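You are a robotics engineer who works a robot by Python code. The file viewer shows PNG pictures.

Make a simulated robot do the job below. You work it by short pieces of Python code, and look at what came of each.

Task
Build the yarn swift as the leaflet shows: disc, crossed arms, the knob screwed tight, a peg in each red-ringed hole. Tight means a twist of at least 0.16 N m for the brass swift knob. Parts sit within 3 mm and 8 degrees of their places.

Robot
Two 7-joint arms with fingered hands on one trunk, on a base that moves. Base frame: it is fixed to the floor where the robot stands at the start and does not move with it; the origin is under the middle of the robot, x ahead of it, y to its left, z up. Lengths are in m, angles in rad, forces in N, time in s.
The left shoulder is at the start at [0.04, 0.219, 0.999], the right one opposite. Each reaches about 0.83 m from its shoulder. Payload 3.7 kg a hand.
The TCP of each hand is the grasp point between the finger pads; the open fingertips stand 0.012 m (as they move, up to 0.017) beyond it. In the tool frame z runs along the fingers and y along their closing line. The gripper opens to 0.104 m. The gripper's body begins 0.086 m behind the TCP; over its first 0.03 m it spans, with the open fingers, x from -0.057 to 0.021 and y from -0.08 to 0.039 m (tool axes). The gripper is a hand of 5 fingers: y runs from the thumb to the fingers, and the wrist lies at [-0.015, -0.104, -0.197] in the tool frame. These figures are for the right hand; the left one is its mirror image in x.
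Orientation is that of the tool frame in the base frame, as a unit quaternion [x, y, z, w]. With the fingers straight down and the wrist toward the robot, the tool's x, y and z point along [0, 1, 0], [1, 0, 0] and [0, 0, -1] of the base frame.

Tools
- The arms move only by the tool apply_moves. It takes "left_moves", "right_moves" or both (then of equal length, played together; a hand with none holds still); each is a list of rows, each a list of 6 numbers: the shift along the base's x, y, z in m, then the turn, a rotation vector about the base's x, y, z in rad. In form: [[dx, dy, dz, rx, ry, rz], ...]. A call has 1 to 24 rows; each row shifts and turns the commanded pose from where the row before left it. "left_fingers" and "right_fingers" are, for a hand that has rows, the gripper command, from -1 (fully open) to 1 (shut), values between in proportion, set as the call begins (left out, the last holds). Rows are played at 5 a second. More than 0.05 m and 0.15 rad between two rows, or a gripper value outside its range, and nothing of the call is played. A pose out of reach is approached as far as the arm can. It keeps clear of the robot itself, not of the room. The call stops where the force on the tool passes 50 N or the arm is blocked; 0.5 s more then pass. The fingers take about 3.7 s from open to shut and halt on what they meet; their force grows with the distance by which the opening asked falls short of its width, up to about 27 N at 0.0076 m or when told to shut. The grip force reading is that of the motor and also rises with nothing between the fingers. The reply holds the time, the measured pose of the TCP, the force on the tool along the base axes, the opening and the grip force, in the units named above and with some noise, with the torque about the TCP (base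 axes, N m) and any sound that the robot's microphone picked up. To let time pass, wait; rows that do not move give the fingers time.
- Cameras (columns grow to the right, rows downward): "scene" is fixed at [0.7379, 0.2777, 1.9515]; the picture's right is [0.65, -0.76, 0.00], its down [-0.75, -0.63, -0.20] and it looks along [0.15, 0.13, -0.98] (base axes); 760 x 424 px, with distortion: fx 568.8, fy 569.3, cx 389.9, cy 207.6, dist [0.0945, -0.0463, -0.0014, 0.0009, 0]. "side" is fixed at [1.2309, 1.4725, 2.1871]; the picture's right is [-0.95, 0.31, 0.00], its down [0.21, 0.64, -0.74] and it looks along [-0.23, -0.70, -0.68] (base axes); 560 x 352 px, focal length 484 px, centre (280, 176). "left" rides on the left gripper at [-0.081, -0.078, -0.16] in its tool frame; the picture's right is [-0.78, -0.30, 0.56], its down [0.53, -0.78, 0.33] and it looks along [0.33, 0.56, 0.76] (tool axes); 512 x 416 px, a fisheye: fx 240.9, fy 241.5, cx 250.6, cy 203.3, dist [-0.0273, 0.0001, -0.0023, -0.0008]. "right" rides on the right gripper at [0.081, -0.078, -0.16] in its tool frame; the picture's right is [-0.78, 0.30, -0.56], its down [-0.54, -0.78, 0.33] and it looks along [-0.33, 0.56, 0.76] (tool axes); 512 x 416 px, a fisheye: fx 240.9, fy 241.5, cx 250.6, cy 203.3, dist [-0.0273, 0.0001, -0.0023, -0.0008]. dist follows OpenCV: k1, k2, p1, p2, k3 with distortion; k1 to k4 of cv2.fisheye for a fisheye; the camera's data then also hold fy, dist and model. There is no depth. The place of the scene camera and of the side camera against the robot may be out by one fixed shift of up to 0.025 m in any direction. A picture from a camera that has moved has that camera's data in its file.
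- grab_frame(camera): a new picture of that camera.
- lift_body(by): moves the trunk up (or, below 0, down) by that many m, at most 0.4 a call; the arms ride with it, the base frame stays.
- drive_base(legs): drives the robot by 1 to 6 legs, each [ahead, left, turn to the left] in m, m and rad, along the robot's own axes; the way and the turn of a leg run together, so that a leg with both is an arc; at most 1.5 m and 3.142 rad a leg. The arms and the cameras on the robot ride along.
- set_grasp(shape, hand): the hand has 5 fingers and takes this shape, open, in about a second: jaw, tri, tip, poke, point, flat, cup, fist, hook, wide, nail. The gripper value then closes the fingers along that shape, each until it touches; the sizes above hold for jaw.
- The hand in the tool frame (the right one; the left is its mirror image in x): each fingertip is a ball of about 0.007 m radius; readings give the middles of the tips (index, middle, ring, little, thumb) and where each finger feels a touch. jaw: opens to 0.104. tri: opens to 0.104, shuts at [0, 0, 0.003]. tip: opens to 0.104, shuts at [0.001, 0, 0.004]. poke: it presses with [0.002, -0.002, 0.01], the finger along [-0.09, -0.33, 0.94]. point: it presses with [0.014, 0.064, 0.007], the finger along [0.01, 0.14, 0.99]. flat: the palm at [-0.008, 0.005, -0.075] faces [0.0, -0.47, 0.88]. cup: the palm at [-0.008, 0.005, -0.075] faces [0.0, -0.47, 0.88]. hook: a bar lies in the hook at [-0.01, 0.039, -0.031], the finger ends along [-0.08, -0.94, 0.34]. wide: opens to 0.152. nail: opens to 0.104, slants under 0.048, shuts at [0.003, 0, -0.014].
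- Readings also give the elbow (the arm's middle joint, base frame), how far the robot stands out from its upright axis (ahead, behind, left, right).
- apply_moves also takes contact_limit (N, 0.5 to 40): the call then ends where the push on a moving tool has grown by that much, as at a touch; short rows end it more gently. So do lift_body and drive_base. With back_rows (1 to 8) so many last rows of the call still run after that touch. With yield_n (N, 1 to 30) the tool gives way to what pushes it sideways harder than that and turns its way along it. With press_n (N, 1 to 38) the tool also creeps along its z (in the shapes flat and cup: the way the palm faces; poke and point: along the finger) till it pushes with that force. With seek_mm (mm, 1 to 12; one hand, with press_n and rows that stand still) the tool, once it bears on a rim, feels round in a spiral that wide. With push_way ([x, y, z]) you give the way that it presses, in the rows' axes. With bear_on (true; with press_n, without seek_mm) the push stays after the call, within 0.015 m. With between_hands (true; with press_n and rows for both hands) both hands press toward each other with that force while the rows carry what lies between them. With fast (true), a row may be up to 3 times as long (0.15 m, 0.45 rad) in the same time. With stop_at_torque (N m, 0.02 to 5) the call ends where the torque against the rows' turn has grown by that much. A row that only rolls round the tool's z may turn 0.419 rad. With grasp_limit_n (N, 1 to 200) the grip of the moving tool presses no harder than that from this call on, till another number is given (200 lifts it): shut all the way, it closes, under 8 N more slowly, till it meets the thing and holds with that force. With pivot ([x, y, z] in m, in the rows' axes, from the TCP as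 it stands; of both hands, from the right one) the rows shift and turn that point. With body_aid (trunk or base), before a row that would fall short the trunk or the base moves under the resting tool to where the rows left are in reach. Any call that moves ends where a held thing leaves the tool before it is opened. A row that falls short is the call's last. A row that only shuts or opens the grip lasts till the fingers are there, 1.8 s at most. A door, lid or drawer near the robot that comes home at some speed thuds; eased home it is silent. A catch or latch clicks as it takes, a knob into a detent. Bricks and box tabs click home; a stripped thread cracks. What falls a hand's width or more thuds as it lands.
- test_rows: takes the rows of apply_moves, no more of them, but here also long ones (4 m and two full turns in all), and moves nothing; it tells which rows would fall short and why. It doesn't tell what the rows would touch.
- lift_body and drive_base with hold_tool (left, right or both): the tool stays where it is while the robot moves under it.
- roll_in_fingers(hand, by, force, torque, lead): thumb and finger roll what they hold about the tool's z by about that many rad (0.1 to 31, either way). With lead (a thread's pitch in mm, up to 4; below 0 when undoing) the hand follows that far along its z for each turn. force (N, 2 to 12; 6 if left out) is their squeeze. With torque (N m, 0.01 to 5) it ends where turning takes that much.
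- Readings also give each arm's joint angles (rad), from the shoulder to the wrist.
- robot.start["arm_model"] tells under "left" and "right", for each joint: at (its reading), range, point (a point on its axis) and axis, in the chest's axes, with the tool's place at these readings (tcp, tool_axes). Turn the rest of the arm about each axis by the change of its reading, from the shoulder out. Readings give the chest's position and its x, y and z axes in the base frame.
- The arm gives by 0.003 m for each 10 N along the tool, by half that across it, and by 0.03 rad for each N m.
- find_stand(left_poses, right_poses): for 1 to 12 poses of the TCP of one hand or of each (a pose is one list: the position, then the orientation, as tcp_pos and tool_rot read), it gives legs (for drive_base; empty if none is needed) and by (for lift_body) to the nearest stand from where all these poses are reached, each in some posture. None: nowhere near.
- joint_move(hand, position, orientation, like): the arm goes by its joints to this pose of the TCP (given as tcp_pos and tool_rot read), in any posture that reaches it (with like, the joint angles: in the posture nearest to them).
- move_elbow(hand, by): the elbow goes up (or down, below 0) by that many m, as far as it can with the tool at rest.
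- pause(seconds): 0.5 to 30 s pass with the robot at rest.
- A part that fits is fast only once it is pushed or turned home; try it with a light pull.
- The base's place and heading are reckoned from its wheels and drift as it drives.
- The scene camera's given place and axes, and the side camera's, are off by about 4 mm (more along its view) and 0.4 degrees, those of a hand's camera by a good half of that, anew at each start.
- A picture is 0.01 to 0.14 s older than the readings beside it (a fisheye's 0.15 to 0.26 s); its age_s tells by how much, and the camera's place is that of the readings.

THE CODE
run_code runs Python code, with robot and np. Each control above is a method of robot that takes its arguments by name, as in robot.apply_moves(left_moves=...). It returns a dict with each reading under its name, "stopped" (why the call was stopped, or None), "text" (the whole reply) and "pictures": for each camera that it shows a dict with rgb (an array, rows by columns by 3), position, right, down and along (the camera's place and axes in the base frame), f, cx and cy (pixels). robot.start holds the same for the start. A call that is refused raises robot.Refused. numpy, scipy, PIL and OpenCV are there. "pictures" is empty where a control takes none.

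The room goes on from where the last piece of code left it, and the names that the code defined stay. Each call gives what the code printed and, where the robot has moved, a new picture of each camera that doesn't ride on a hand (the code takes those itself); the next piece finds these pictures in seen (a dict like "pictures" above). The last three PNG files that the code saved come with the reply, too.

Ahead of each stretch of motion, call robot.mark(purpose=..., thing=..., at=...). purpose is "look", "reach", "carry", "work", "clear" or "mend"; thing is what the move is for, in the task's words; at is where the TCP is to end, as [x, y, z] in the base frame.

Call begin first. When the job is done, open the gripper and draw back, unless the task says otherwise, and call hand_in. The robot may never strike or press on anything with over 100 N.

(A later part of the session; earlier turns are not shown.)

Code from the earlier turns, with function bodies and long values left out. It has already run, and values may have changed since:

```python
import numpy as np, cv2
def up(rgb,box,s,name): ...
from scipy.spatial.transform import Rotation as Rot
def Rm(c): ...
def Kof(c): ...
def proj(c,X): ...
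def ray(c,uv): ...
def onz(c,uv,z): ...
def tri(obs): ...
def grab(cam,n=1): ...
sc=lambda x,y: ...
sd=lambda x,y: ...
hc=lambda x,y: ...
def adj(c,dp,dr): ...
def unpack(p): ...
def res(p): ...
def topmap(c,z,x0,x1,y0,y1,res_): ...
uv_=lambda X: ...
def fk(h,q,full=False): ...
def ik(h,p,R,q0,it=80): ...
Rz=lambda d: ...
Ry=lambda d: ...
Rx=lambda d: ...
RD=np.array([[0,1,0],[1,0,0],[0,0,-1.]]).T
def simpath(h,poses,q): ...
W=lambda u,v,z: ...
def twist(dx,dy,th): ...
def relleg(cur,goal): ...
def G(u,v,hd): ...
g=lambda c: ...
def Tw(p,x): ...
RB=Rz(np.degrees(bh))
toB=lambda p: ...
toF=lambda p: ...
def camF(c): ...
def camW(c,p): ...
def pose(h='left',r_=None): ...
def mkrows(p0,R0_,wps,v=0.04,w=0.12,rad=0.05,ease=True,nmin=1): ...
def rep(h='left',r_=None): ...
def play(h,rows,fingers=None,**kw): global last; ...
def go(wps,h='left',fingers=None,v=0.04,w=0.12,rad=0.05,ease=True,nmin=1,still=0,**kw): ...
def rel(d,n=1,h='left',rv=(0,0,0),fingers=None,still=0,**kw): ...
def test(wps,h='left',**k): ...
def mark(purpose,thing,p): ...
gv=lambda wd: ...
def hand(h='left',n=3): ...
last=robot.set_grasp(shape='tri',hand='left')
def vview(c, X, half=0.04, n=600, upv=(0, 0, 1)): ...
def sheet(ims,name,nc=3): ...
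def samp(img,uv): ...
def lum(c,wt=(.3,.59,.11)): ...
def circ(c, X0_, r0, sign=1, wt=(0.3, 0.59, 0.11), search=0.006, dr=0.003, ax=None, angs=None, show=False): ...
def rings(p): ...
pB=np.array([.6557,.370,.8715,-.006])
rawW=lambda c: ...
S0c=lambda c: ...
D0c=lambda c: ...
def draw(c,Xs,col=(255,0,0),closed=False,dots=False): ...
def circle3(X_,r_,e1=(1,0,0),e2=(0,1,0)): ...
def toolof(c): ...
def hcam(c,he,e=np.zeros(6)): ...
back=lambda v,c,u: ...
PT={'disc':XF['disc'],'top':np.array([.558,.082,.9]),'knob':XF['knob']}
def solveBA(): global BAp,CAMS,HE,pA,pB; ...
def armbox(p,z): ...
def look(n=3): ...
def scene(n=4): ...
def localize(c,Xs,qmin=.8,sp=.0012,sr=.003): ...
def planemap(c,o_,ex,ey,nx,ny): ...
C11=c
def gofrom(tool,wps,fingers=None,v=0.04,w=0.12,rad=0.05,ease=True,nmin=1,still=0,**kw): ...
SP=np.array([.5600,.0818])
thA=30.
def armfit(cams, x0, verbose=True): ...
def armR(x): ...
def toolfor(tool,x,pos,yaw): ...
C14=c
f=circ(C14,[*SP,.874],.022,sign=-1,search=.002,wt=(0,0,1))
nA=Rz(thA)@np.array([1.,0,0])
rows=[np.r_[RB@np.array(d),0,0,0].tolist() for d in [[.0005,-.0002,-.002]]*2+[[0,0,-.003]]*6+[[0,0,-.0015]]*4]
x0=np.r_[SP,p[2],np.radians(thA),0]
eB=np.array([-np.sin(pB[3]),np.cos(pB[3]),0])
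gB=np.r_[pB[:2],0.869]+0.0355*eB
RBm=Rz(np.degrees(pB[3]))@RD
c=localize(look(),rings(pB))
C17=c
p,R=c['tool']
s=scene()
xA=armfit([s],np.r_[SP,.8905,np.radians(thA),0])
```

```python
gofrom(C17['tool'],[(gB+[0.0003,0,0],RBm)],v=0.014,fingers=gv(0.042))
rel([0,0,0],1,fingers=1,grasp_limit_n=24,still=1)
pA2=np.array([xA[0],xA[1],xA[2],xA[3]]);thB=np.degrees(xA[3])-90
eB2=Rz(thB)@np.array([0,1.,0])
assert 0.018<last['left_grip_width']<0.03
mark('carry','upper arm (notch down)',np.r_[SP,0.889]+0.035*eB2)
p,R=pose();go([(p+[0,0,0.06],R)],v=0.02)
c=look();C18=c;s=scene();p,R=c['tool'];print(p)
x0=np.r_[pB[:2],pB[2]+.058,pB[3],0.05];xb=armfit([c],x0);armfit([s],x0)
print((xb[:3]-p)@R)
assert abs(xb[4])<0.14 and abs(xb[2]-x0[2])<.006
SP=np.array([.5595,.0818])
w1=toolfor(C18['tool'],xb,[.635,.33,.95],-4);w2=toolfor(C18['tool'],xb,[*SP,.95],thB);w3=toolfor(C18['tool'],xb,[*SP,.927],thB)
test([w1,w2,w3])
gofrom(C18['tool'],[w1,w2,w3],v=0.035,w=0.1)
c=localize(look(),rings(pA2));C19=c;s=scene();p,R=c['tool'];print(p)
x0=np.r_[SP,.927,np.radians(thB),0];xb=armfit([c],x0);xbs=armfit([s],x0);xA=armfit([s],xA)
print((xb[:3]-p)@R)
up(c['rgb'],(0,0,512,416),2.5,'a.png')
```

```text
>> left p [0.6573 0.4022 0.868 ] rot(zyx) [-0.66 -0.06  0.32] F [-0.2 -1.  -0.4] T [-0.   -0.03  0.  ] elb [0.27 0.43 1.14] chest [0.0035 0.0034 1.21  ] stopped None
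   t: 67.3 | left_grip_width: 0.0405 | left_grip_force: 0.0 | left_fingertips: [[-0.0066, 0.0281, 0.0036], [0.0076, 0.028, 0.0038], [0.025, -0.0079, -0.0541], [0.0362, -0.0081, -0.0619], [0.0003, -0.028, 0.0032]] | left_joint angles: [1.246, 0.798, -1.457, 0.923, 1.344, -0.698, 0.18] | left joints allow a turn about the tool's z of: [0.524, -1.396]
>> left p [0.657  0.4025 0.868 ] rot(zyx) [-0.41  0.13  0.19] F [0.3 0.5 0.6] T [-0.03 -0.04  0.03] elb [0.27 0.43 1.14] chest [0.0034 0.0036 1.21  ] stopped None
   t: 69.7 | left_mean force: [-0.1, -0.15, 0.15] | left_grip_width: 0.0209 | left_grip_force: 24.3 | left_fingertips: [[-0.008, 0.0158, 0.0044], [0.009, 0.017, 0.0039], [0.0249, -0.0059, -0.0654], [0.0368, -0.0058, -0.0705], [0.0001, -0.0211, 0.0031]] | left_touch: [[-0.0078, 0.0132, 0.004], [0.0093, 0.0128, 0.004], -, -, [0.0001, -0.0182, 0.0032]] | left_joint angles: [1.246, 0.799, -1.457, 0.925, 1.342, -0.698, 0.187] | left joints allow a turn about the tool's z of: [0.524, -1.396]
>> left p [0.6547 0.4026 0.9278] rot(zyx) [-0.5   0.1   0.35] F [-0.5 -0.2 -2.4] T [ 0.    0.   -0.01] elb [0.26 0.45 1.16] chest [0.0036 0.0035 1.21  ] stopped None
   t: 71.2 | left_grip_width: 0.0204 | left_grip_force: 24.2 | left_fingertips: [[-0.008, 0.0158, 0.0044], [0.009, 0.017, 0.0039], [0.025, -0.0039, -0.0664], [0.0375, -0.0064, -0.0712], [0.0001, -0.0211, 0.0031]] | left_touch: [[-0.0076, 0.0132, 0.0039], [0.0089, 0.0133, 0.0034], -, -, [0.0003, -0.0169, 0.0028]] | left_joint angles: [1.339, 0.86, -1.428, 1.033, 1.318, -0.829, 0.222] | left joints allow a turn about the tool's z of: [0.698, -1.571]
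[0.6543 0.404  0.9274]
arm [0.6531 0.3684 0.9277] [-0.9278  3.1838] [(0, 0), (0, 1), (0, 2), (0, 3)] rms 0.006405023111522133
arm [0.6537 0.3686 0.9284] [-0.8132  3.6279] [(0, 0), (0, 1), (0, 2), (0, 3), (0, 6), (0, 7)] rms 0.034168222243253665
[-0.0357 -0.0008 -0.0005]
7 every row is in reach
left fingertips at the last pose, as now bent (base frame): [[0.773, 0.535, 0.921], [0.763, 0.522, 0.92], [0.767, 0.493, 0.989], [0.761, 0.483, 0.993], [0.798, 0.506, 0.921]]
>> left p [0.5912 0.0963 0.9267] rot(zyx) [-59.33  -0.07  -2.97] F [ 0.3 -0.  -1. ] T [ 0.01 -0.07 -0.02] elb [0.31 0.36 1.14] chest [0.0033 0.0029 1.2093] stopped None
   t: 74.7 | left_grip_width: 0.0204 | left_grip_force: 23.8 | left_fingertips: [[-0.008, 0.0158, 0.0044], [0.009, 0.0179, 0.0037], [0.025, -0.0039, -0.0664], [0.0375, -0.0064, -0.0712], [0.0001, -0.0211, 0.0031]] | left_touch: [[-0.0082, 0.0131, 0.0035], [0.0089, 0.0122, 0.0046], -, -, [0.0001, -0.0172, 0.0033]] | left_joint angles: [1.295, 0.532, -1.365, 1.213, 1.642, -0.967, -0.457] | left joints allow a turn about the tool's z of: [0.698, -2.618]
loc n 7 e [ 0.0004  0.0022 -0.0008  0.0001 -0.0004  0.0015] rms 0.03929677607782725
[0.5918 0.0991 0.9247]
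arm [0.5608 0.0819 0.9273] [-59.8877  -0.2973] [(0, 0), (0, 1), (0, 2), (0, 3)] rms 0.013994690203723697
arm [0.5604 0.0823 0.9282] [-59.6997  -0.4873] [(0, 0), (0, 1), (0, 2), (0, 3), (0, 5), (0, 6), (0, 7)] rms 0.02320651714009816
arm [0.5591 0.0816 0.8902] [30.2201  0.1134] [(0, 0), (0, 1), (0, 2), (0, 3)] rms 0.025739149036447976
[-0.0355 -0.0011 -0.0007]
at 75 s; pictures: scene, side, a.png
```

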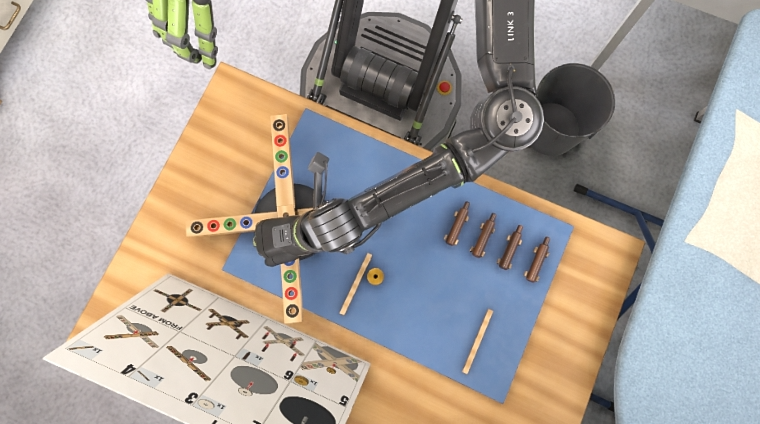

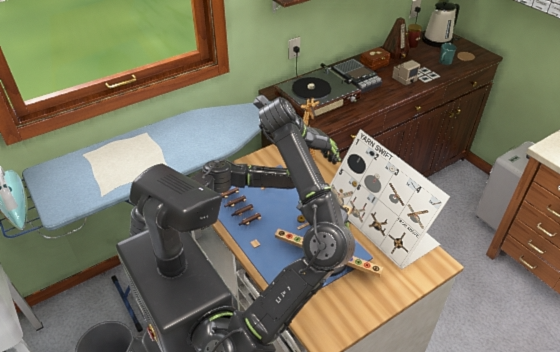

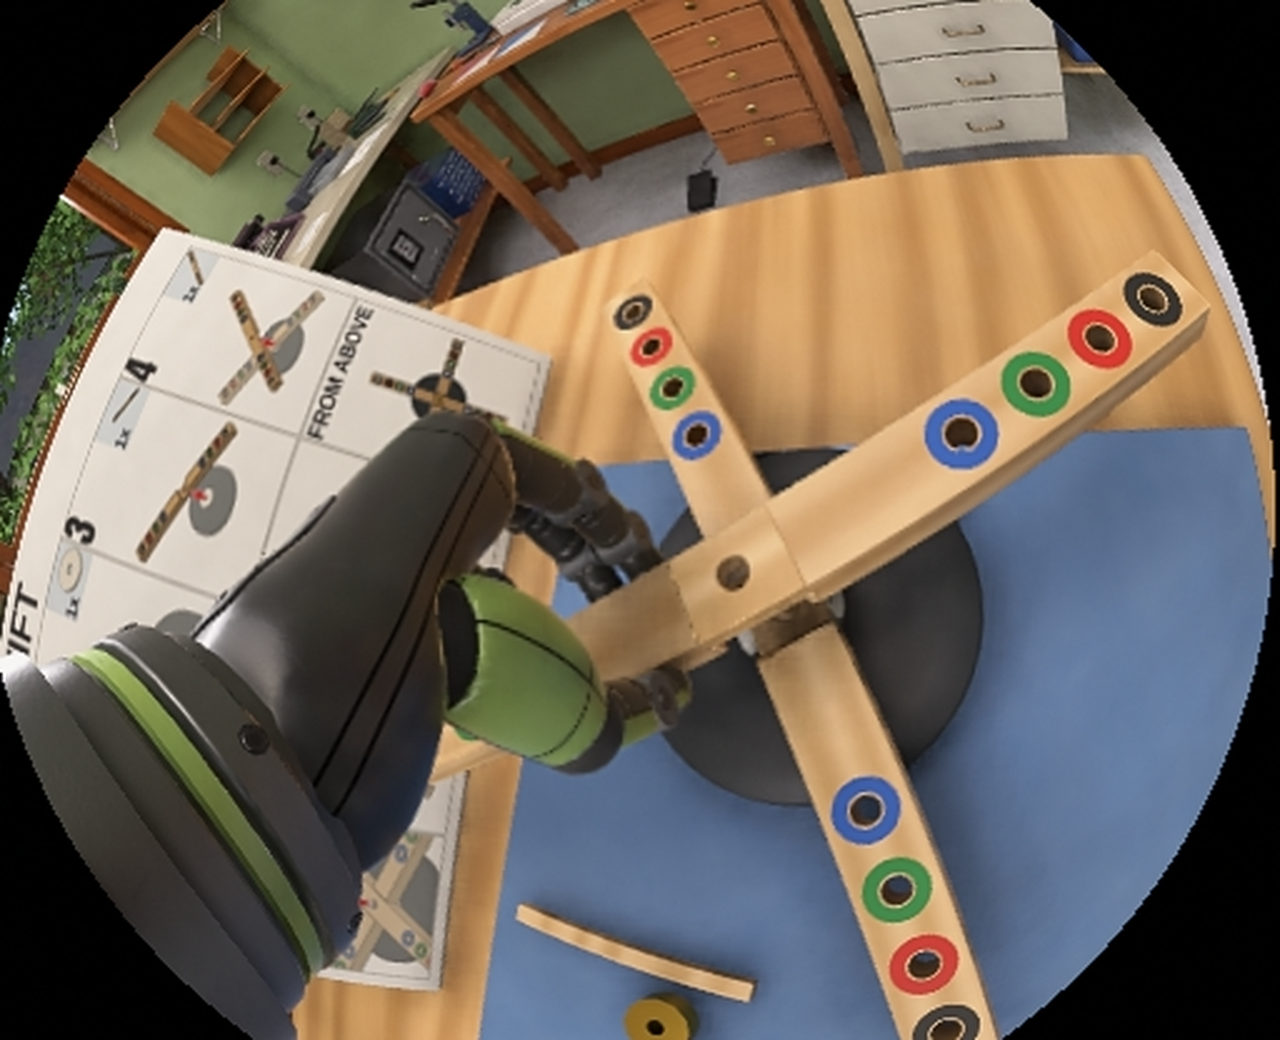

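```python
def rowsF(ds):return [np.r_[RB@np.array(d[:3],float),RB@np.array(d[3:] if len(d)>3 else [0,0,0],float)].tolist() for d in ds]
play('left',rowsF([[-.0005,-.0001,-.004]]*2+[[0,0,-.003]]*4),contact_limit=3.5)
c=localize(look(),rings(pA2));C20=c;s=scene();p,R=c['tool'];print(p)
x0=np.r_[SP,p[2]+.002,np.radians(thB),0];xb=armfit([c],x0);xbs=armfit([s],x0);xA=armfit([s],xA)
sheet([vview(c,[*SP,.905],.04,800)],'a.png')
```

```text
>> left p [0.5903 0.0966 0.9059] rot(zyx) [-59.23  -0.07  -2.97] F [-0.1  0.1 -0.8] T [ 0.03 -0.08  0.  ] elb [0.31 0.36 1.13] chest [0.0028 0.0018 1.2123] stopped None
   t: 76.2 | left_grip_width: 0.0204 | left_grip_force: 24.3 | left_fingertips: [[-0.008, 0.0158, 0.0044], [0.009, 0.0179, 0.0037], [0.025, -0.0039, -0.0664], [0.0375, -0.0064, -0.0712], [0.0001, -0.0211, 0.0031]] | left_touch: [[-0.0083, 0.0128, 0.0037], [0.009, 0.0131, 0.0032], -, -, [0.0002, -0.0173, 0.0025]] | left_joint angles: [1.271, 0.529, -1.395, 1.197, 1.653, -0.923, -0.48] | left joints allow a turn about the tool's z of: [0.698, -2.618]
loc n 7 e [-0.0003  0.0022  0.0001 -0.0009 -0.0005 -0.0002] rms 0.03500732246409425
[0.5903 0.0989 0.905 ]
arm [0.5593 0.0818 0.9079] [-59.8443  -0.6448] [(0, 0), (0, 1), (0, 2), (0, 3)] rms 0.015444355999884134
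arm [0.5591 0.0823 0.9077] [-59.6732  -0.328 ] [(0, 0), (0, 1), (0, 2), (0, 3), (0, 5), (0, 6), (0, 7)] rms 0.023736200664079714
arm [0.559  0.0815 0.8898] [30.2327  0.061 ] [(0, 0), (0, 1), (0, 2), (0, 3)] rms 0.02541460597506901
at 76 s; pictures: scene, side, a.png
```

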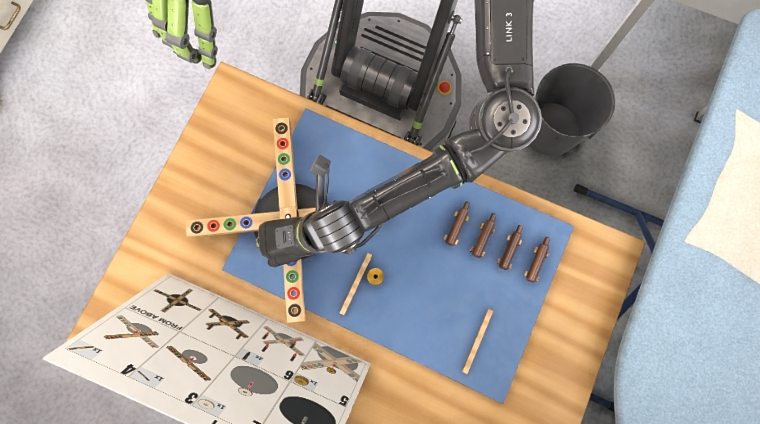

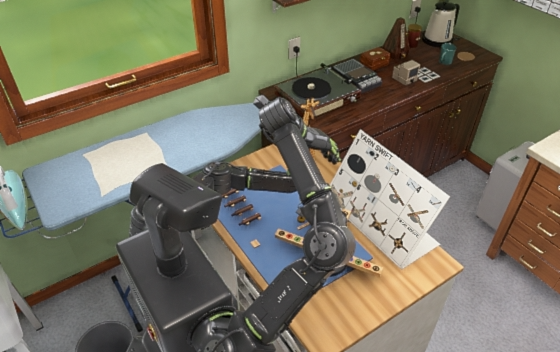

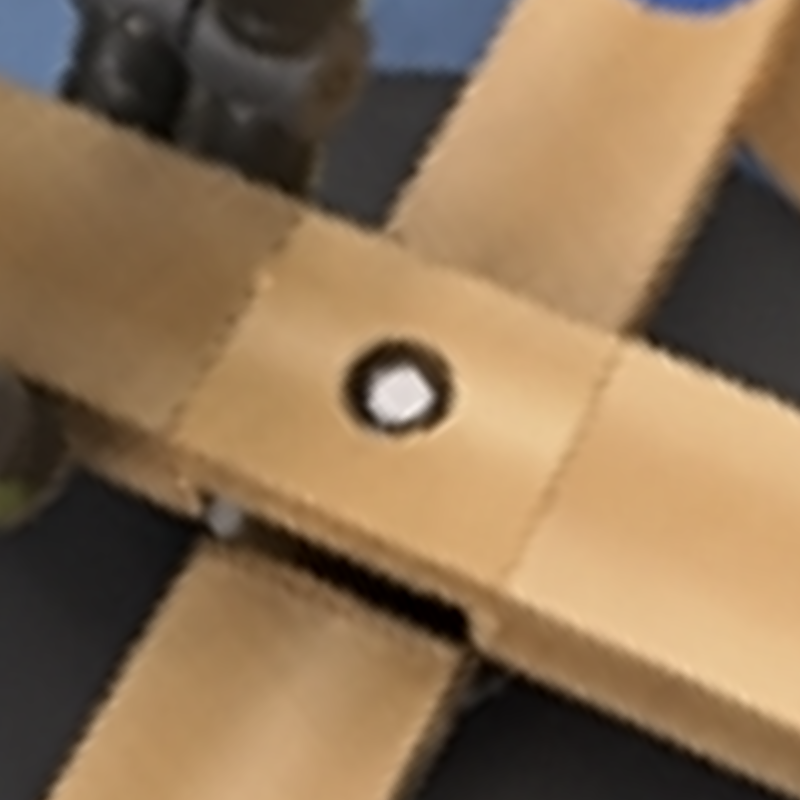

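```python
play('left',rowsF([[0,0,-.003]]*5+[[0,0,-.0015]]*3),contact_limit=5)
c=localize(look(),rings(pA2));C21=c;s=scene();p,R=c['tool'];print(p)
x0=np.r_[SP,p[2]+.002,np.radians(thB),0];xb=armfit([c],x0);xbs=armfit([s],x0);xA=armfit([s],xA)
sheet([vview(c,[*SP,.892],.04,800)],'a.png')
```

```text
>> left p [0.5915 0.0961 0.8873] rot(zyx) [-59.22  -0.17  -3.02] F [ 0.4 -0.5  0.6] T [-0.01  0.02 -0.02] elb [0.31 0.36 1.12] chest [0.0022 0.0016 1.2123] stopped None
   t: 78.2 | left_grip_width: 0.021 | left_grip_force: 24.3 | left_fingertips: [[-0.008, 0.0158, 0.0044], [0.009, 0.0179, 0.0037], [0.025, -0.0039, -0.0664], [0.0375, -0.0064, -0.0712], [0.0001, -0.0211, 0.0031]] | left_touch: [[-0.0085, 0.0134, 0.0037], [0.0094, 0.0124, 0.0046], -, -, [0.0, -0.0175, 0.0031]] | left_joint angles: [1.237, 0.515, -1.391, 1.168, 1.648, -0.901, -0.51] | left joints allow a turn about the tool's z of: [0.698, -2.618]
loc n 6 e [-0.0011  0.0017 -0.0003 -0.0001 -0.0001 -0.0015] rms 0.04970756159108733
[0.5903 0.0986 0.8865]
arm [0.5595 0.082  0.8911] [-59.6824  -2.402 ] [(0, 2), (0, 3)] rms 0.0018582194732212963
arm [0.5596 0.0822 0.8912] [-59.5958  -2.2763] [(0, 0), (0, 1), (0, 2), (0, 3), (0, 5), (0, 6), (0, 7)] rms 0.029969232788138185
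arm [0.5591 0.0815 0.8894] [30.3658  0.0011] [(0, 0), (0, 1), (0, 2), (0, 3)] rms 0.019217524264182818
at 78 s; pictures: scene, side, a.png
```

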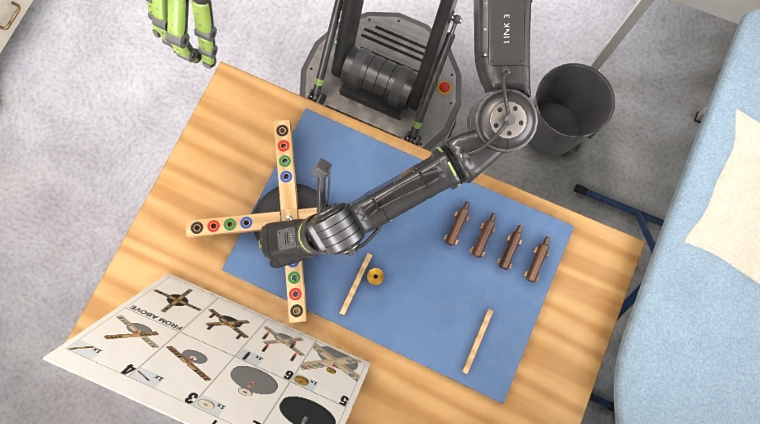

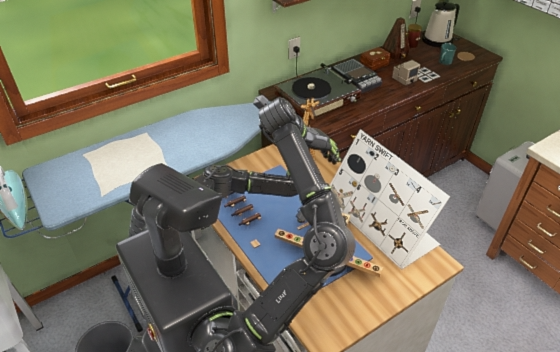

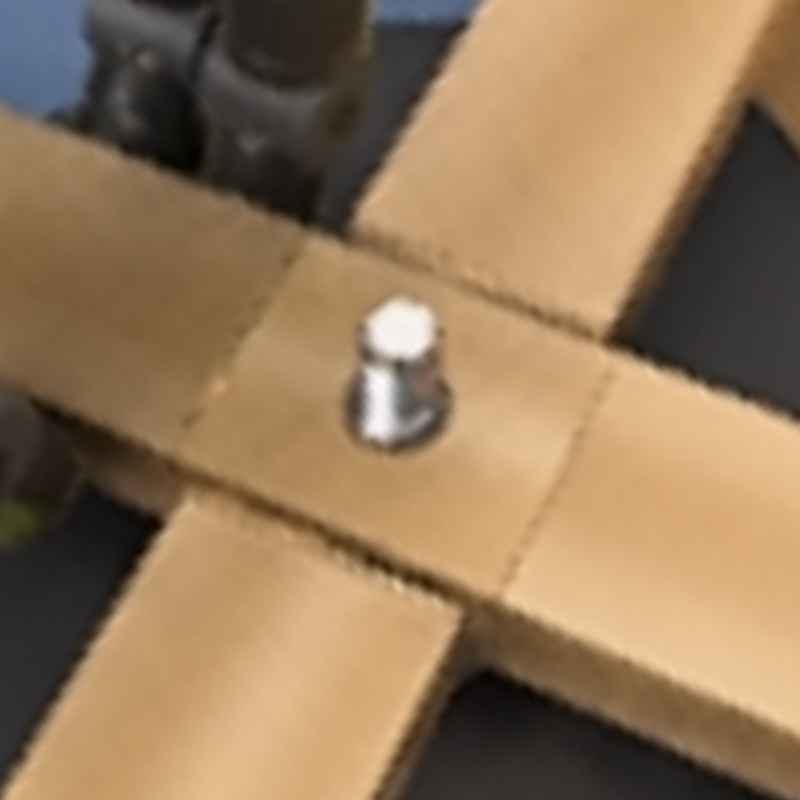

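```python
p,R=pose();mark('clear','upper arm (notch down)',p+[0,0,.05])
rel([0,0,0.001],1,fingers=gv(0.052),still=5)
gK=np.r_[PT['knob'][:2],0.861]
mark('reach','brass swift knob',gK)
p,R=pose()
go([([p[0],p[1],.935],R),([gK[0],gK[1],.935],RD),([gK[0],gK[1],.885],RD)],v=0.035,w=.13,rad=0.025)
s=scene();xA=armfit([s],xA);xB=armfit([s],np.r_[SP,.89,np.radians(thB),0])
CR=lambda:np.r_[rings(xA[:4]),rings(xB[:4])]
c=localize(look(),CR());C22=c;p,R=c['tool'];print(p,gK)
for z in(.858,.860,.862):
    f=circ(c,[*gK[:2],z],.0035,sign=1,search=.004,dr=.002);print(f['X'],f['r'],f['q'])
f=circ(C17,[*gK[:2],.86],.0035,sign=1,search=.004,dr=.002);g_=circ(c,[*gK[:2],.86],.0035,sign=1,search=.004,dr=.002);h_=circ(C11,[*gK[:2],.86],.0035,sign=1,search=.004,dr=.002)
print(tri([(C17,f['uv']),(c,g_['uv']),(C11,h_['uv'])]))
up(c['rgb'],(0,0,512,416),2.5,'a.png');sheet([vview(C17,PT['knob'],.025,600),vview(c,PT['knob'],.025,600),vview(c,[*SP,.895],.025,600)],'b.png')
```

```text
>> left p [0.5907 0.0979 0.886 ] rot(zyx) [-59.23  -0.07  -3.23] F [ 0.7  0.2 -0.2] T [-0.02 -0.    0.01] elb [0.31 0.36 1.12] chest [0.0025 0.0017 1.2123] stopped None
   t: 80.4 | left_mean force: [-0.12, 0.0, -0.01] | left_grip_width: 0.0523 | left_grip_force: 0.1 | left_fingertips: [[-0.0082, 0.0335, 0.004], [0.0088, 0.033, 0.0038], [0.0251, -0.0076, -0.055], [0.0369, -0.0069, -0.0618], [0.0, -0.0337, 0.0027]] | left_joint angles: [1.236, 0.515, -1.389, 1.164, 1.649, -0.901, -0.513] | left joints allow a turn about the tool's z of: [0.698, -2.618]
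>> left p [0.5896 0.2707 0.8861] rot(zyx) [0.07 0.13 0.19] F [ 0.4  0.1 -0.6] T [ 0.01 -0.01  0.02] elb [0.25 0.45 1.14] chest [0.0024 0.0033 1.2092] stopped None
   t: 83.6 | left_grip_width: 0.0523 | left_grip_force: 0.1 | left_fingertips: [[-0.0073, 0.0339, 0.0041], [0.0088, 0.033, 0.0038], [0.0247, -0.0067, -0.0559], [0.0369, -0.0069, -0.0618], [0.0, -0.0337, 0.0027]] | left_joint angles: [1.255, 0.876, -1.51, 1.545, 0.873, -0.925, 0.894] | left joints allow a turn about the tool's z of: [1.571, -2.094]
arm [0.5592 0.082  0.8905] [30.4947  0.0482] [(0, 0), (0, 1), (0, 2), (0, 3), (0, 4), (0, 5)] rms 0.02456863964488606
arm [0.5593 0.0821 0.8903] [-59.3447  -0.1487] [(0, 0), (0, 1), (0, 2), (0, 3), (0, 4), (0, 5), (0, 6), (0, 7)] rms 0.028618652640234773
loc n 8 e [ 0.0014  0.001  -0.0012  0.0012  0.0018 -0.0011] rms 0.03701477008399422
[0.5906 0.2726 0.8841] [0.5897 0.2716 0.861 ]
[0.5906 0.272  0.858 ] 0.0041105616410238525 1.0
[0.5898 0.2712 0.86  ] 0.004064869968883013 1.0
[0.589  0.2703 0.862 ] 0.004020515258080022 1.0
(array([0.59  , 0.2715, 0.8595]), [array([-0.1, -0.1]), array([-0.1,  0.1]), array([0.2, 0. ])])
at 84 s; pictures: scene, side, a.png, b.png
```

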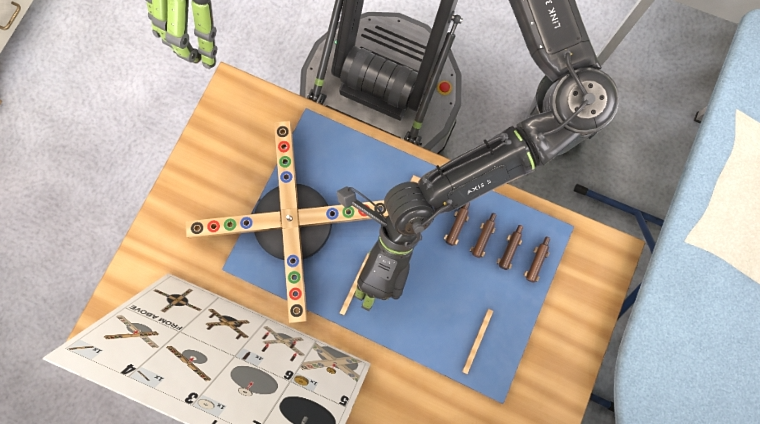

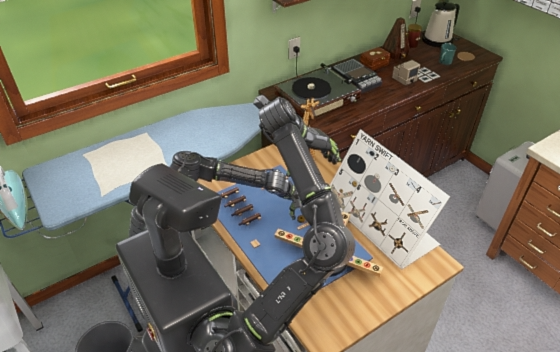

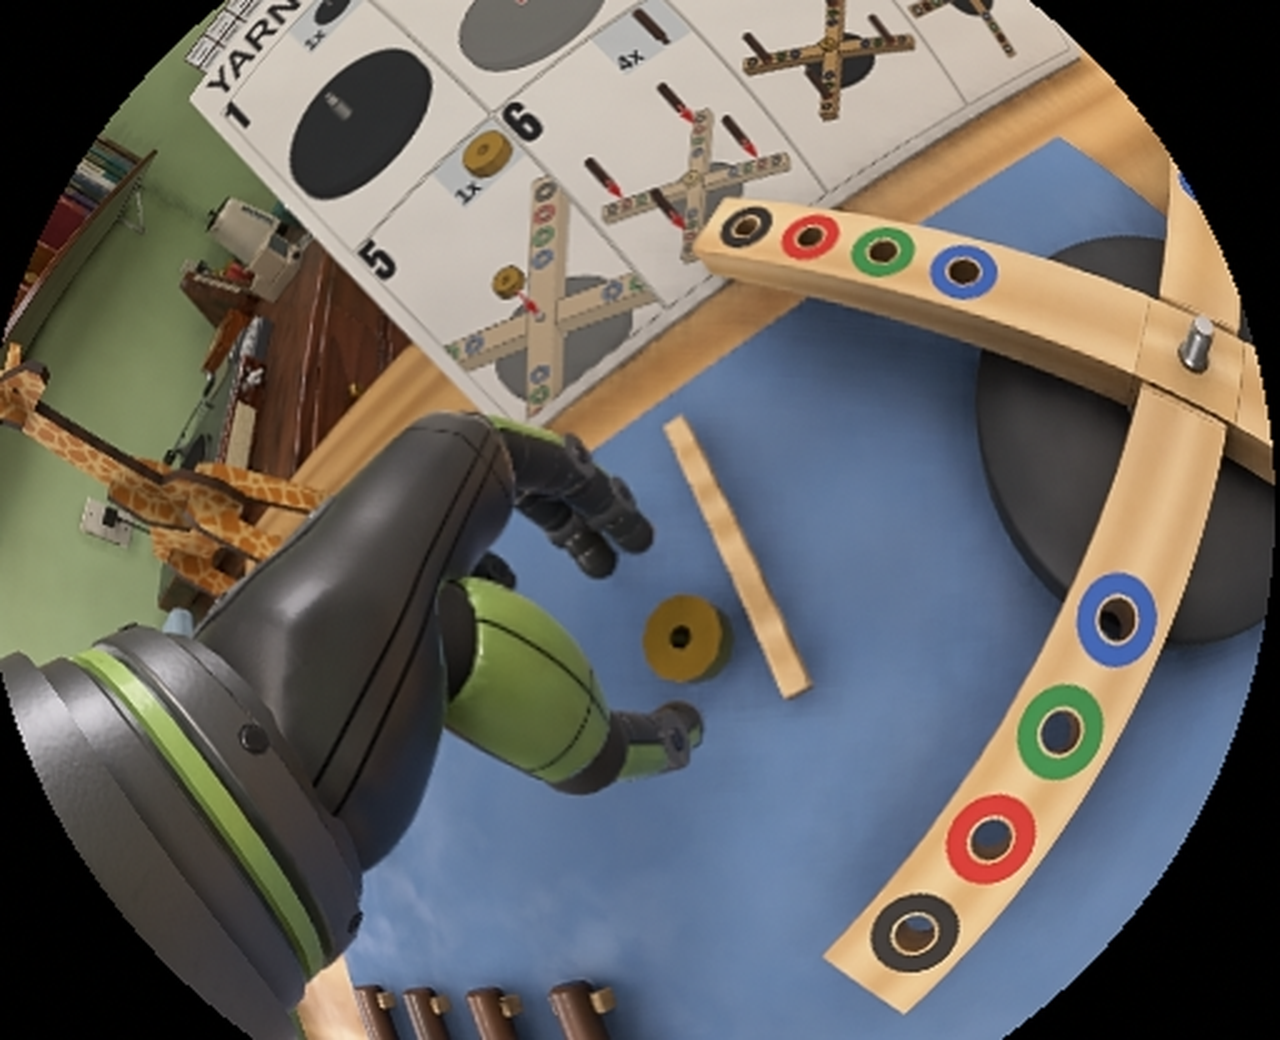

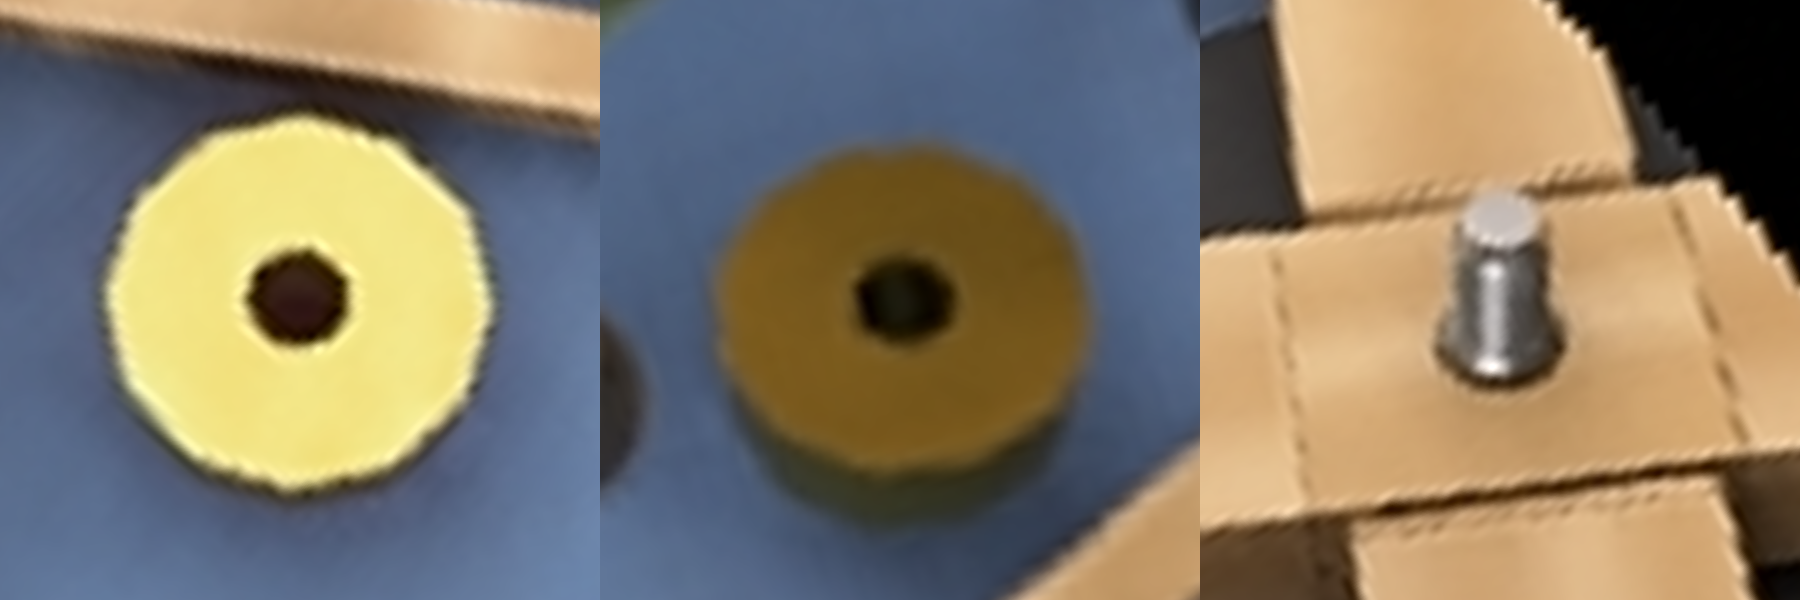

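```python
gK=np.array([.5900,.2712,.8607])
gofrom(C22['tool'],[(gK,RD)],v=0.012,fingers=gv(0.044))
rel([0,0,0],1,fingers=1,grasp_limit_n=10,still=1)
c=localize(look(),CR());C23=c;p,R=c['tool'];print(p)
f=circ(c,[*gK[:2],.8595],.0041,sign=1,search=.004,dr=.002);print(f['X'],f['r'],f['q'],(f['X']-p)@R)
sheet([vview(c,gK,.04,800)],'b.png')
```

```text
>> left p [0.5909 0.2695 0.8611] rot(zyx) [-0.09 -0.38 -0.16] F [ 0.8 -0.6  0.8] T [0.01 0.02 0.01] elb [0.25 0.45 1.14] chest [0.0025 0.0035 1.2092] stopped None
   t: 84.8 | left_grip_width: 0.0442 | left_grip_force: 0.0 | left_fingertips: [[-0.0079, 0.0295, 0.004], [0.0094, 0.0294, 0.0044], [0.0253, -0.0075, -0.0553], [0.0365, -0.0079, -0.0615], [0.0001, -0.0299, 0.0033]] | left_joint angles: [1.206, 0.864, -1.511, 1.52, 0.82, -0.876, 0.922] | left joints allow a turn about the tool's z of: [1.571, -2.094]
>> left p [0.5906 0.2695 0.8612] rot(zyx) [-0.09 -0.38 -0.16] F [ 0.3 -0.3  0.4] T [0.02 0.01 0.  ] elb [0.25 0.45 1.14] chest [0.0022 0.0034 1.2092] stopped None
   t: 86.7 | left_mean force: [-0.08, 0.08, 0.15] | left_grip_width: 0.0235 | left_grip_force: 8.2 | left_fingertips: [[-0.009, 0.0174, 0.004], [0.0089, 0.0161, 0.0037], [0.0248, -0.0075, -0.0619], [0.0364, -0.0079, -0.0669], [-0.0001, -0.022, 0.0024]] | left_touch: [[-0.0064, 0.0129, 0.0035], [0.0068, 0.0126, 0.0039], -, -, [-0.0004, -0.0173, 0.0032]] | left_joint angles: [1.206, 0.864, -1.511, 1.522, 0.822, -0.876, 0.922] | left joints allow a turn about the tool's z of: [1.571, -2.094]
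loc n 8 e [ 0.0004  0.0009  0.0001  0.0005  0.0007 -0.0016] rms 0.035339916315219405
[0.5902 0.2709 0.8612]
[0.5892 0.2714 0.8595] 0.0040577027152966785 1.0 [ 0.0005 -0.001   0.0017]
at 87 s; pictures: scene, side, b.png
```

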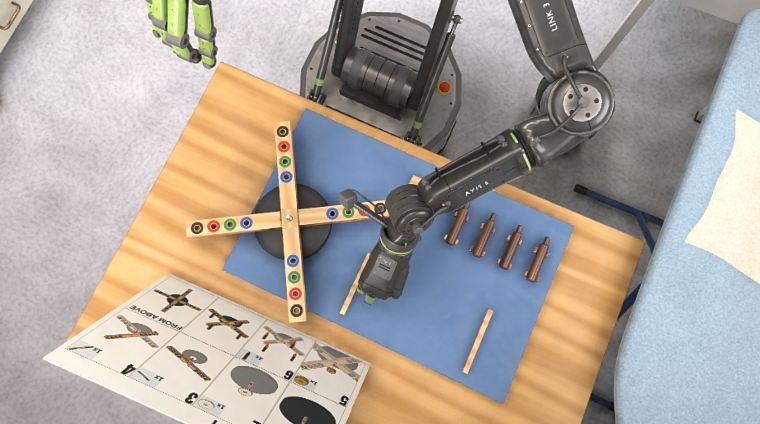

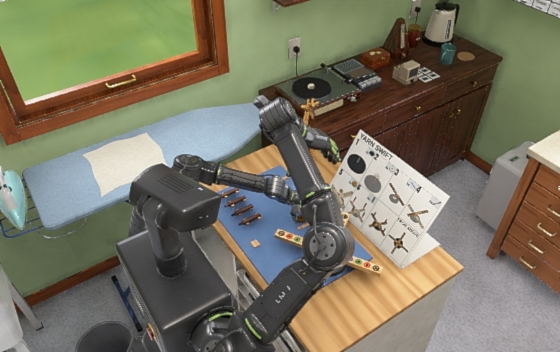

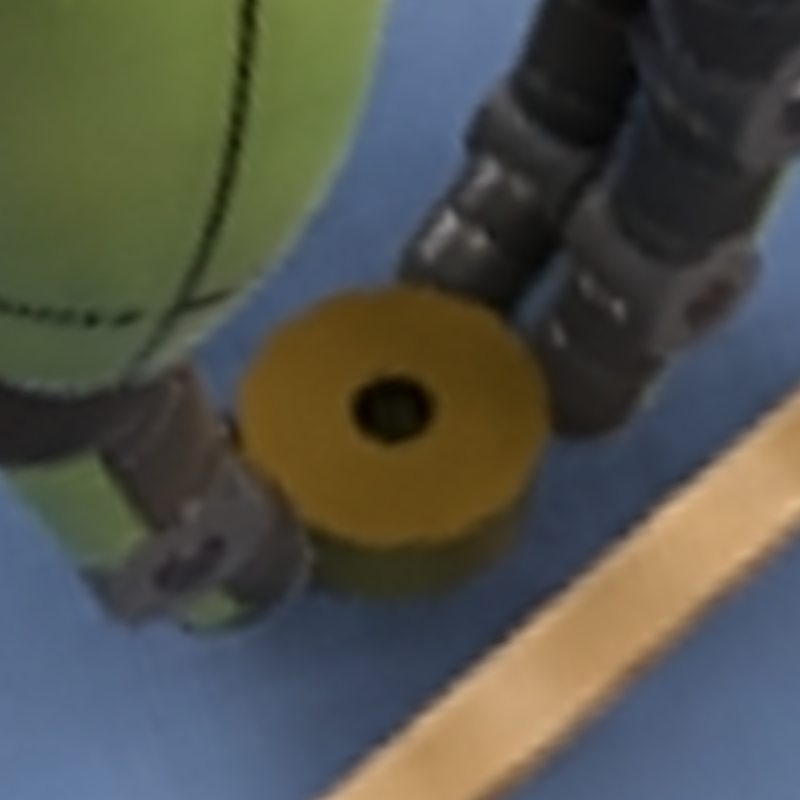

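```python
kT=np.array([0.0005,-0.001,0.0017]);SP=np.array([.5596,.0819])
RK=Rz(45)@RD;hov=np.r_[SP,.9255]-RK@kT
mark('carry','brass swift knob',hov-[0,0,.007])
wp=[([.590,.271,.94],RD),(np.r_[hov[:2],.942],RK),(hov,RK)]
test(wp+[(hov,Rz(-30)@RD),(hov,Rz(-105)@RD)])
gofrom(C23['tool'],wp,v=0.03,w=.1,rad=.03)
c=localize(look(),CR());C24=c;p,R=c['tool'];print(p,np.round(Rot.from_matrix(R@RD.T).as_euler('ZYX',degrees=True),2))
f=circ(c,p+R@kT,.0041,sign=1,search=.004,dr=.002);print(f['X'],f['r'],f['q'],(f['X']-p)@R)
v=vview(c,p,.04,800)
for z,r_ in[(.9065,.003),(.891,.005)]:draw(v,circle3([*SP,z],r_))
sheet([vview(C23,C23['tool'][0],.04,800),v],'b.png')
```

```text
19 every row is in reach
left fingertips at the last pose, as now bent (base frame): [[0.812, 0.564, 0.923], [0.794, 0.561, 0.924], [0.781, 0.536, 0.99], [0.77, 0.533, 0.995], [0.808, 0.524, 0.925]]
>> left p [0.5593 0.0817 0.929 ] rot(zyx) [44.99  0.14  0.09] F [ 0.7 -0.1 -0.5] T [-0.02 -0.01  0.01] elb [0.34 0.28 1.13] chest [0.0031 0.0022 1.2108] stopped None
   t: 90.0 | left_grip_width: 0.0248 | left_grip_force: 10.3 | left_fingertips: [[-0.009, 0.0174, 0.004], [0.0088, 0.0169, 0.0031], [0.025, -0.0032, -0.0657], [0.0368, -0.0062, -0.0697], [-0.0014, -0.0222, 0.0031]] | left_touch: [[-0.0071, 0.0138, 0.0045], [0.006, 0.012, 0.0029], -, -, [-0.0009, -0.0167, 0.002]] | left_joint angles: [1.323, 0.262, -1.485, 1.447, 0.726, -1.796, 1.899] | left joints allow a turn about the tool's z of: [3.142, -1.222]
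loc n 11 e [ 0.0021  0.0005 -0.0008  0.0001  0.0011  0.0013] rms 0.04022708493895705
[0.5611 0.0827 0.9274] [45.06  0.17  0.13]
[0.5606 0.0825 0.9257] 0.0041099348340673456 1.0 [ 0.0002 -0.0005  0.0017]
at 90 s; pictures: scene, side, b.png
```

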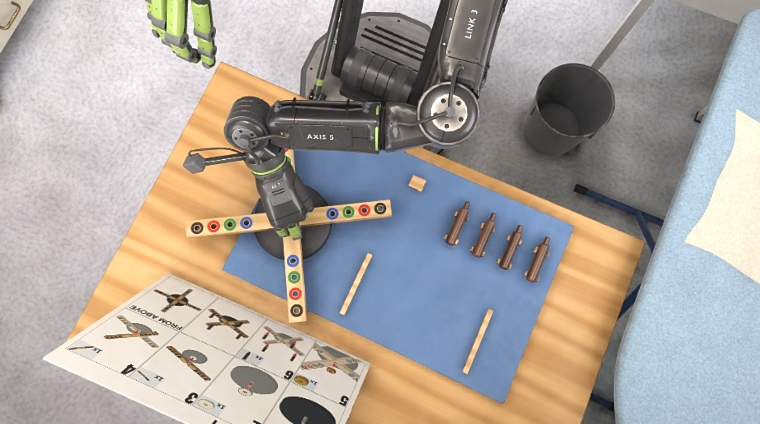

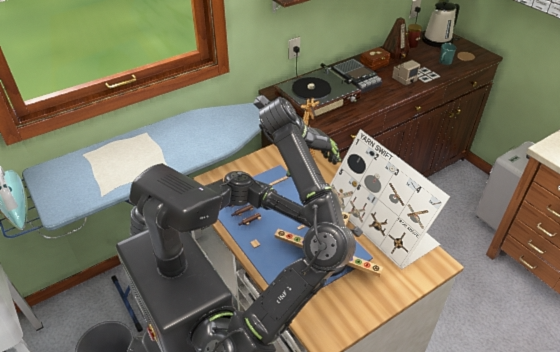

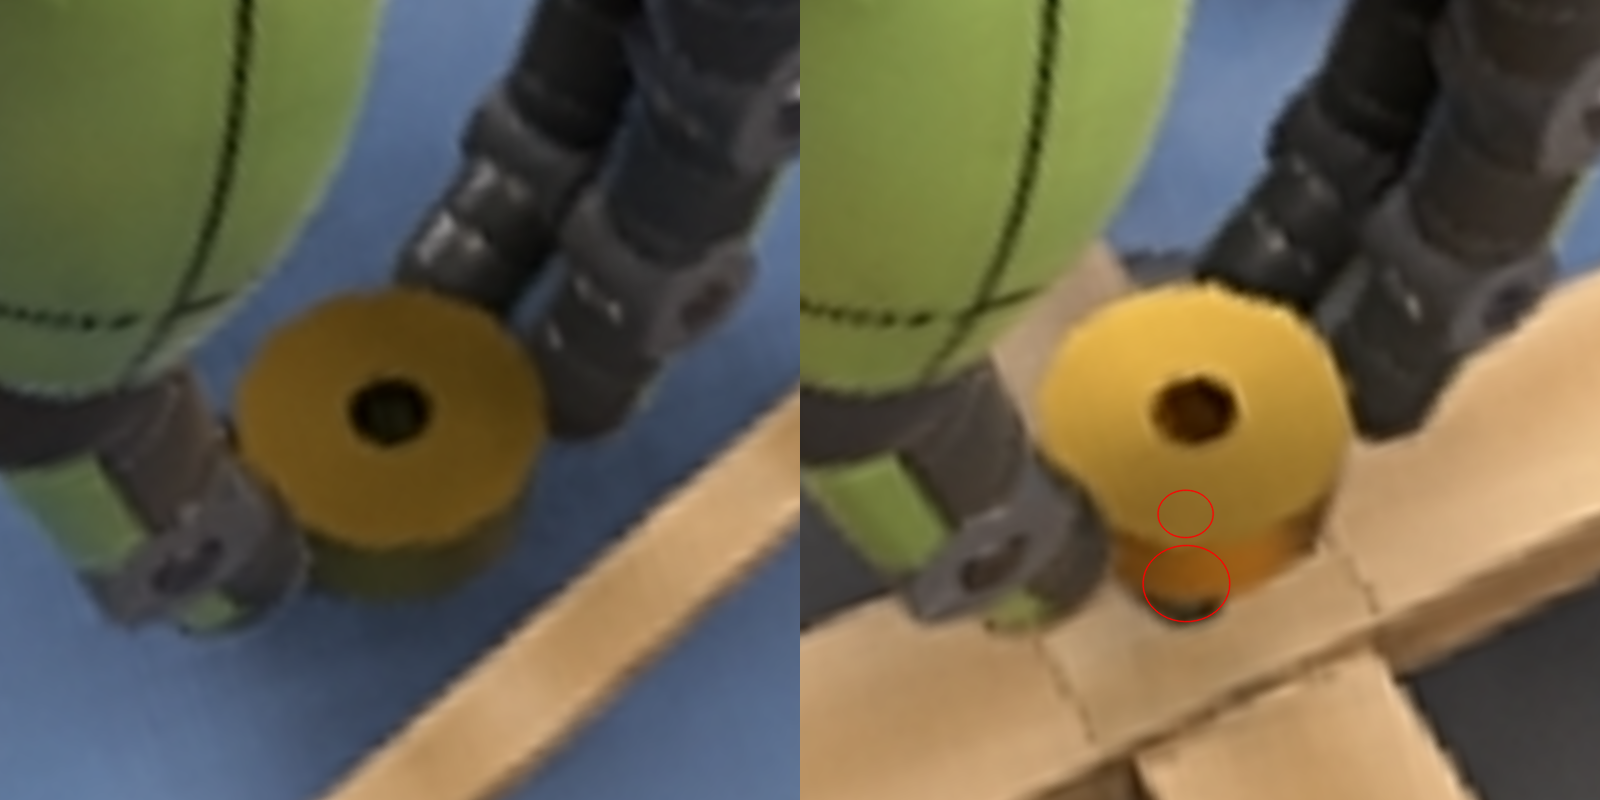

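```python
kT=(f['X']-p)@R
play('left',rowsF([[-.0005,-.0003,-.002]]*2+[[0,0,-.0012]]*12),contact_limit=3)
def knob(c,z0=None,show=True):
    p,R=c['tool'];f=circ(c,p+R@kT,.0041,sign=1,search=.004,dr=.002)
    print('tool',p,np.round(Rot.from_matrix(R@RD.T).as_euler('ZYX',degrees=True),2))
    if f:
        d=ray(c,f['uv']);t=(SP-c['position'][:2])@d[:2]/(d[:2]@d[:2]);print('knob in hand',f['X'],round(f['r'],4),round(f['q'],2),(f['X']-p)@R,'if on the axis',c['position']+t*d)
    if show:sheet([vview(c,[*SP,.91],.04,800)],'b.png')
c=localize(look(),CR());C25=c;knob(c)
```

```text
>> left p [0.5577 0.0813 0.9156] rot(zyx) [44.99  0.22 -0.05] F [-0.7  0.3  1.1] T [-0.05  0.02  0.02] elb [0.34 0.28 1.13] chest [0.0028 0.0021 1.2108] stopped stopped in row 12 (left hand): the force on the tool changed by as much as was asked; the commanded pose now lies on the row's line, as far along as the tool got
   t: 92.9 | left_grip_width: 0.0249 | left_grip_force: 9.8 | left_fingertips: [[-0.009, 0.0174, 0.004], [0.0088, 0.0169, 0.0031], [0.025, -0.0032, -0.0657], [0.0368, -0.0062, -0.0697], [-0.0014, -0.0222, 0.0031]] | left_touch: [[-0.0067, 0.0139, 0.0042], [0.0064, 0.011, 0.003], -, -, [-0.0006, -0.0167, 0.0027]] | left_joint angles: [1.299, 0.257, -1.494, 1.435, 0.707, -1.777, 1.906] | left joints allow a turn about the tool's z of: [2.967, -1.222] | stopped in row 12 (left hand): the force on the tool changed by as much as was asked; the commanded pose now lies on the row's line, as far along as the tool got
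loc n 11 e [ 0.0028 -0.0001 -0.0007  0.0003 -0.0001  0.0002] rms 0.03838524184211597
tool [0.5605 0.0819 0.9138] [44.95  0.19  0.03]
knob in hand [0.5595 0.0821 0.9121] 0.0041 1.0 [ 0.0008 -0.0005  0.0017] if on the axis [0.5595 0.0819 0.9124]
at 93 s; pictures: scene, side, b.png
```

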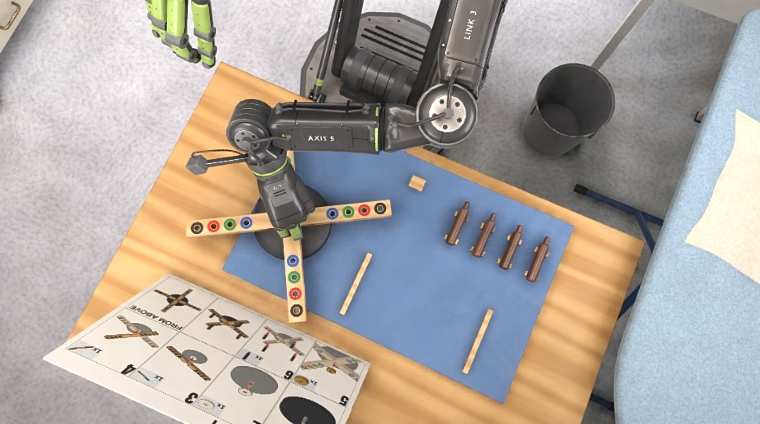

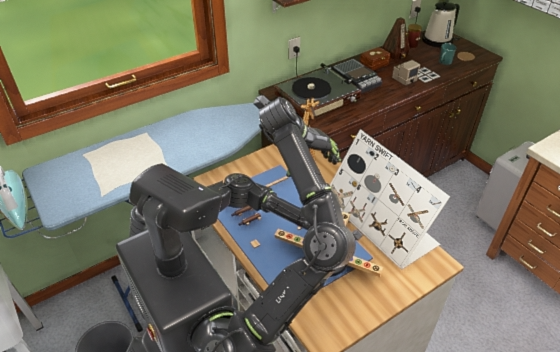

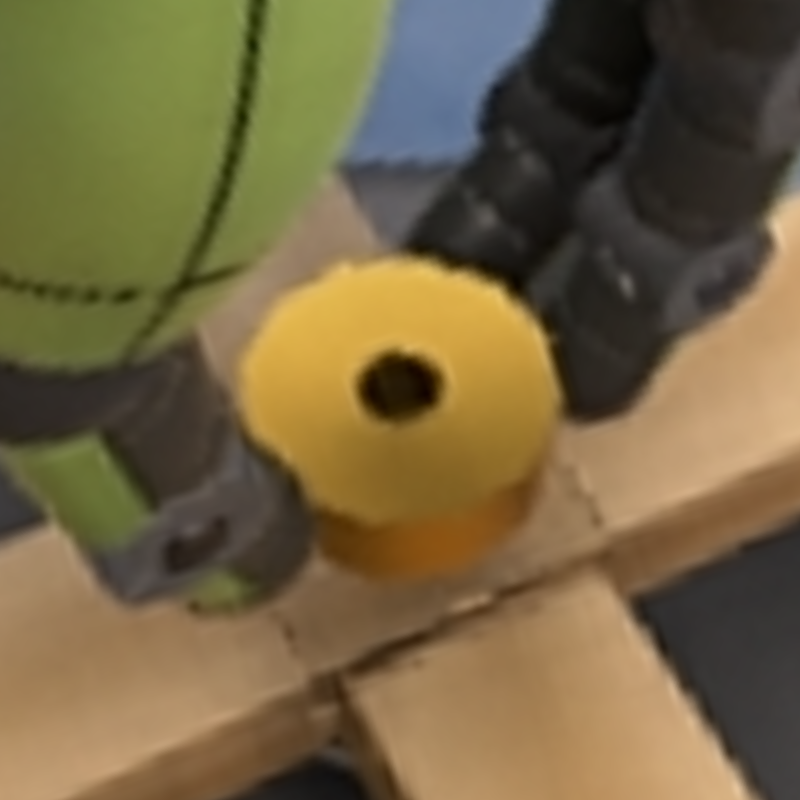

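```python
YW=[-110,-60,-15,15,45];EX=[.0020,.0022,.0020,.0012,0];EY=[-.0034,-.0025,-.0009,-.0003,0]
off=lambda y:np.array([np.interp(y,YW,EX),np.interp(y,YW,EY),0])
def turnrows(y0,y1,step=8,dz=0.,comp=1):
    N=1
    while True:
        k=np.arange(N);wt=np.minimum(1,np.minimum(k+1,N-k)/2.)
        if wt.sum()*step>=abs(y1-y0):break
        N+=1
    ys=y0+(y1-y0)*np.r_[0,np.cumsum(wt)]/wt.sum()
    return rowsF([np.r_[comp*(off(b)-off(a))+[0,0,dz*(b-a)/(y1-y0)],0,0,np.radians(b-a)] for a,b in zip(ys,ys[1:])])
mark('work','brass swift knob',[*SP,.906])
play('left',turnrows(45,-45),press_n=3,stop_at_torque=0.2)
c=localize(look(),CR());C26=c;knob(c)
```

```text
>> left p [0.5591 0.078  0.9148] rot(zyx) [-44.95   0.13  -0.19] F [-1.8 -0.5  3.1] T [ 0.01 -0.    0.05] elb [0.3  0.38 1.14] chest [0.002  0.0019 1.2086] stopped None
   t: 95.9 | left_grip_width: 0.0249 | left_grip_force: 9.7 | left_fingertips: [[-0.009, 0.0174, 0.004], [0.0088, 0.0169, 0.0031], [0.025, -0.0032, -0.0657], [0.0368, -0.0062, -0.0697], [-0.0014, -0.0222, 0.0031]] | left_touch: [[-0.0064, 0.0148, 0.0042], [0.0061, 0.0122, 0.0029], -, -, [-0.0007, -0.0171, 0.0025]] | left_joint angles: [1.326, 0.611, -1.52, 1.531, 1.257, -0.836, 0.197] | left joints allow a turn about the tool's z of: [1.396, -2.793]
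loc n 11 e [ 0.0002  0.0025 -0.0009  0.0018 -0.0001  0.0359] rms 0.0730328446024743
tool [0.5598 0.0811 0.9137] [-42.96   0.12  -0.12]
knob in hand [0.5598 0.0819 0.912 ] 0.0042 0.79 [ 0.0006 -0.0005  0.0017] if on the axis [0.5596 0.0819 0.9123]
at 96 s; pictures: scene, side, b.png
```

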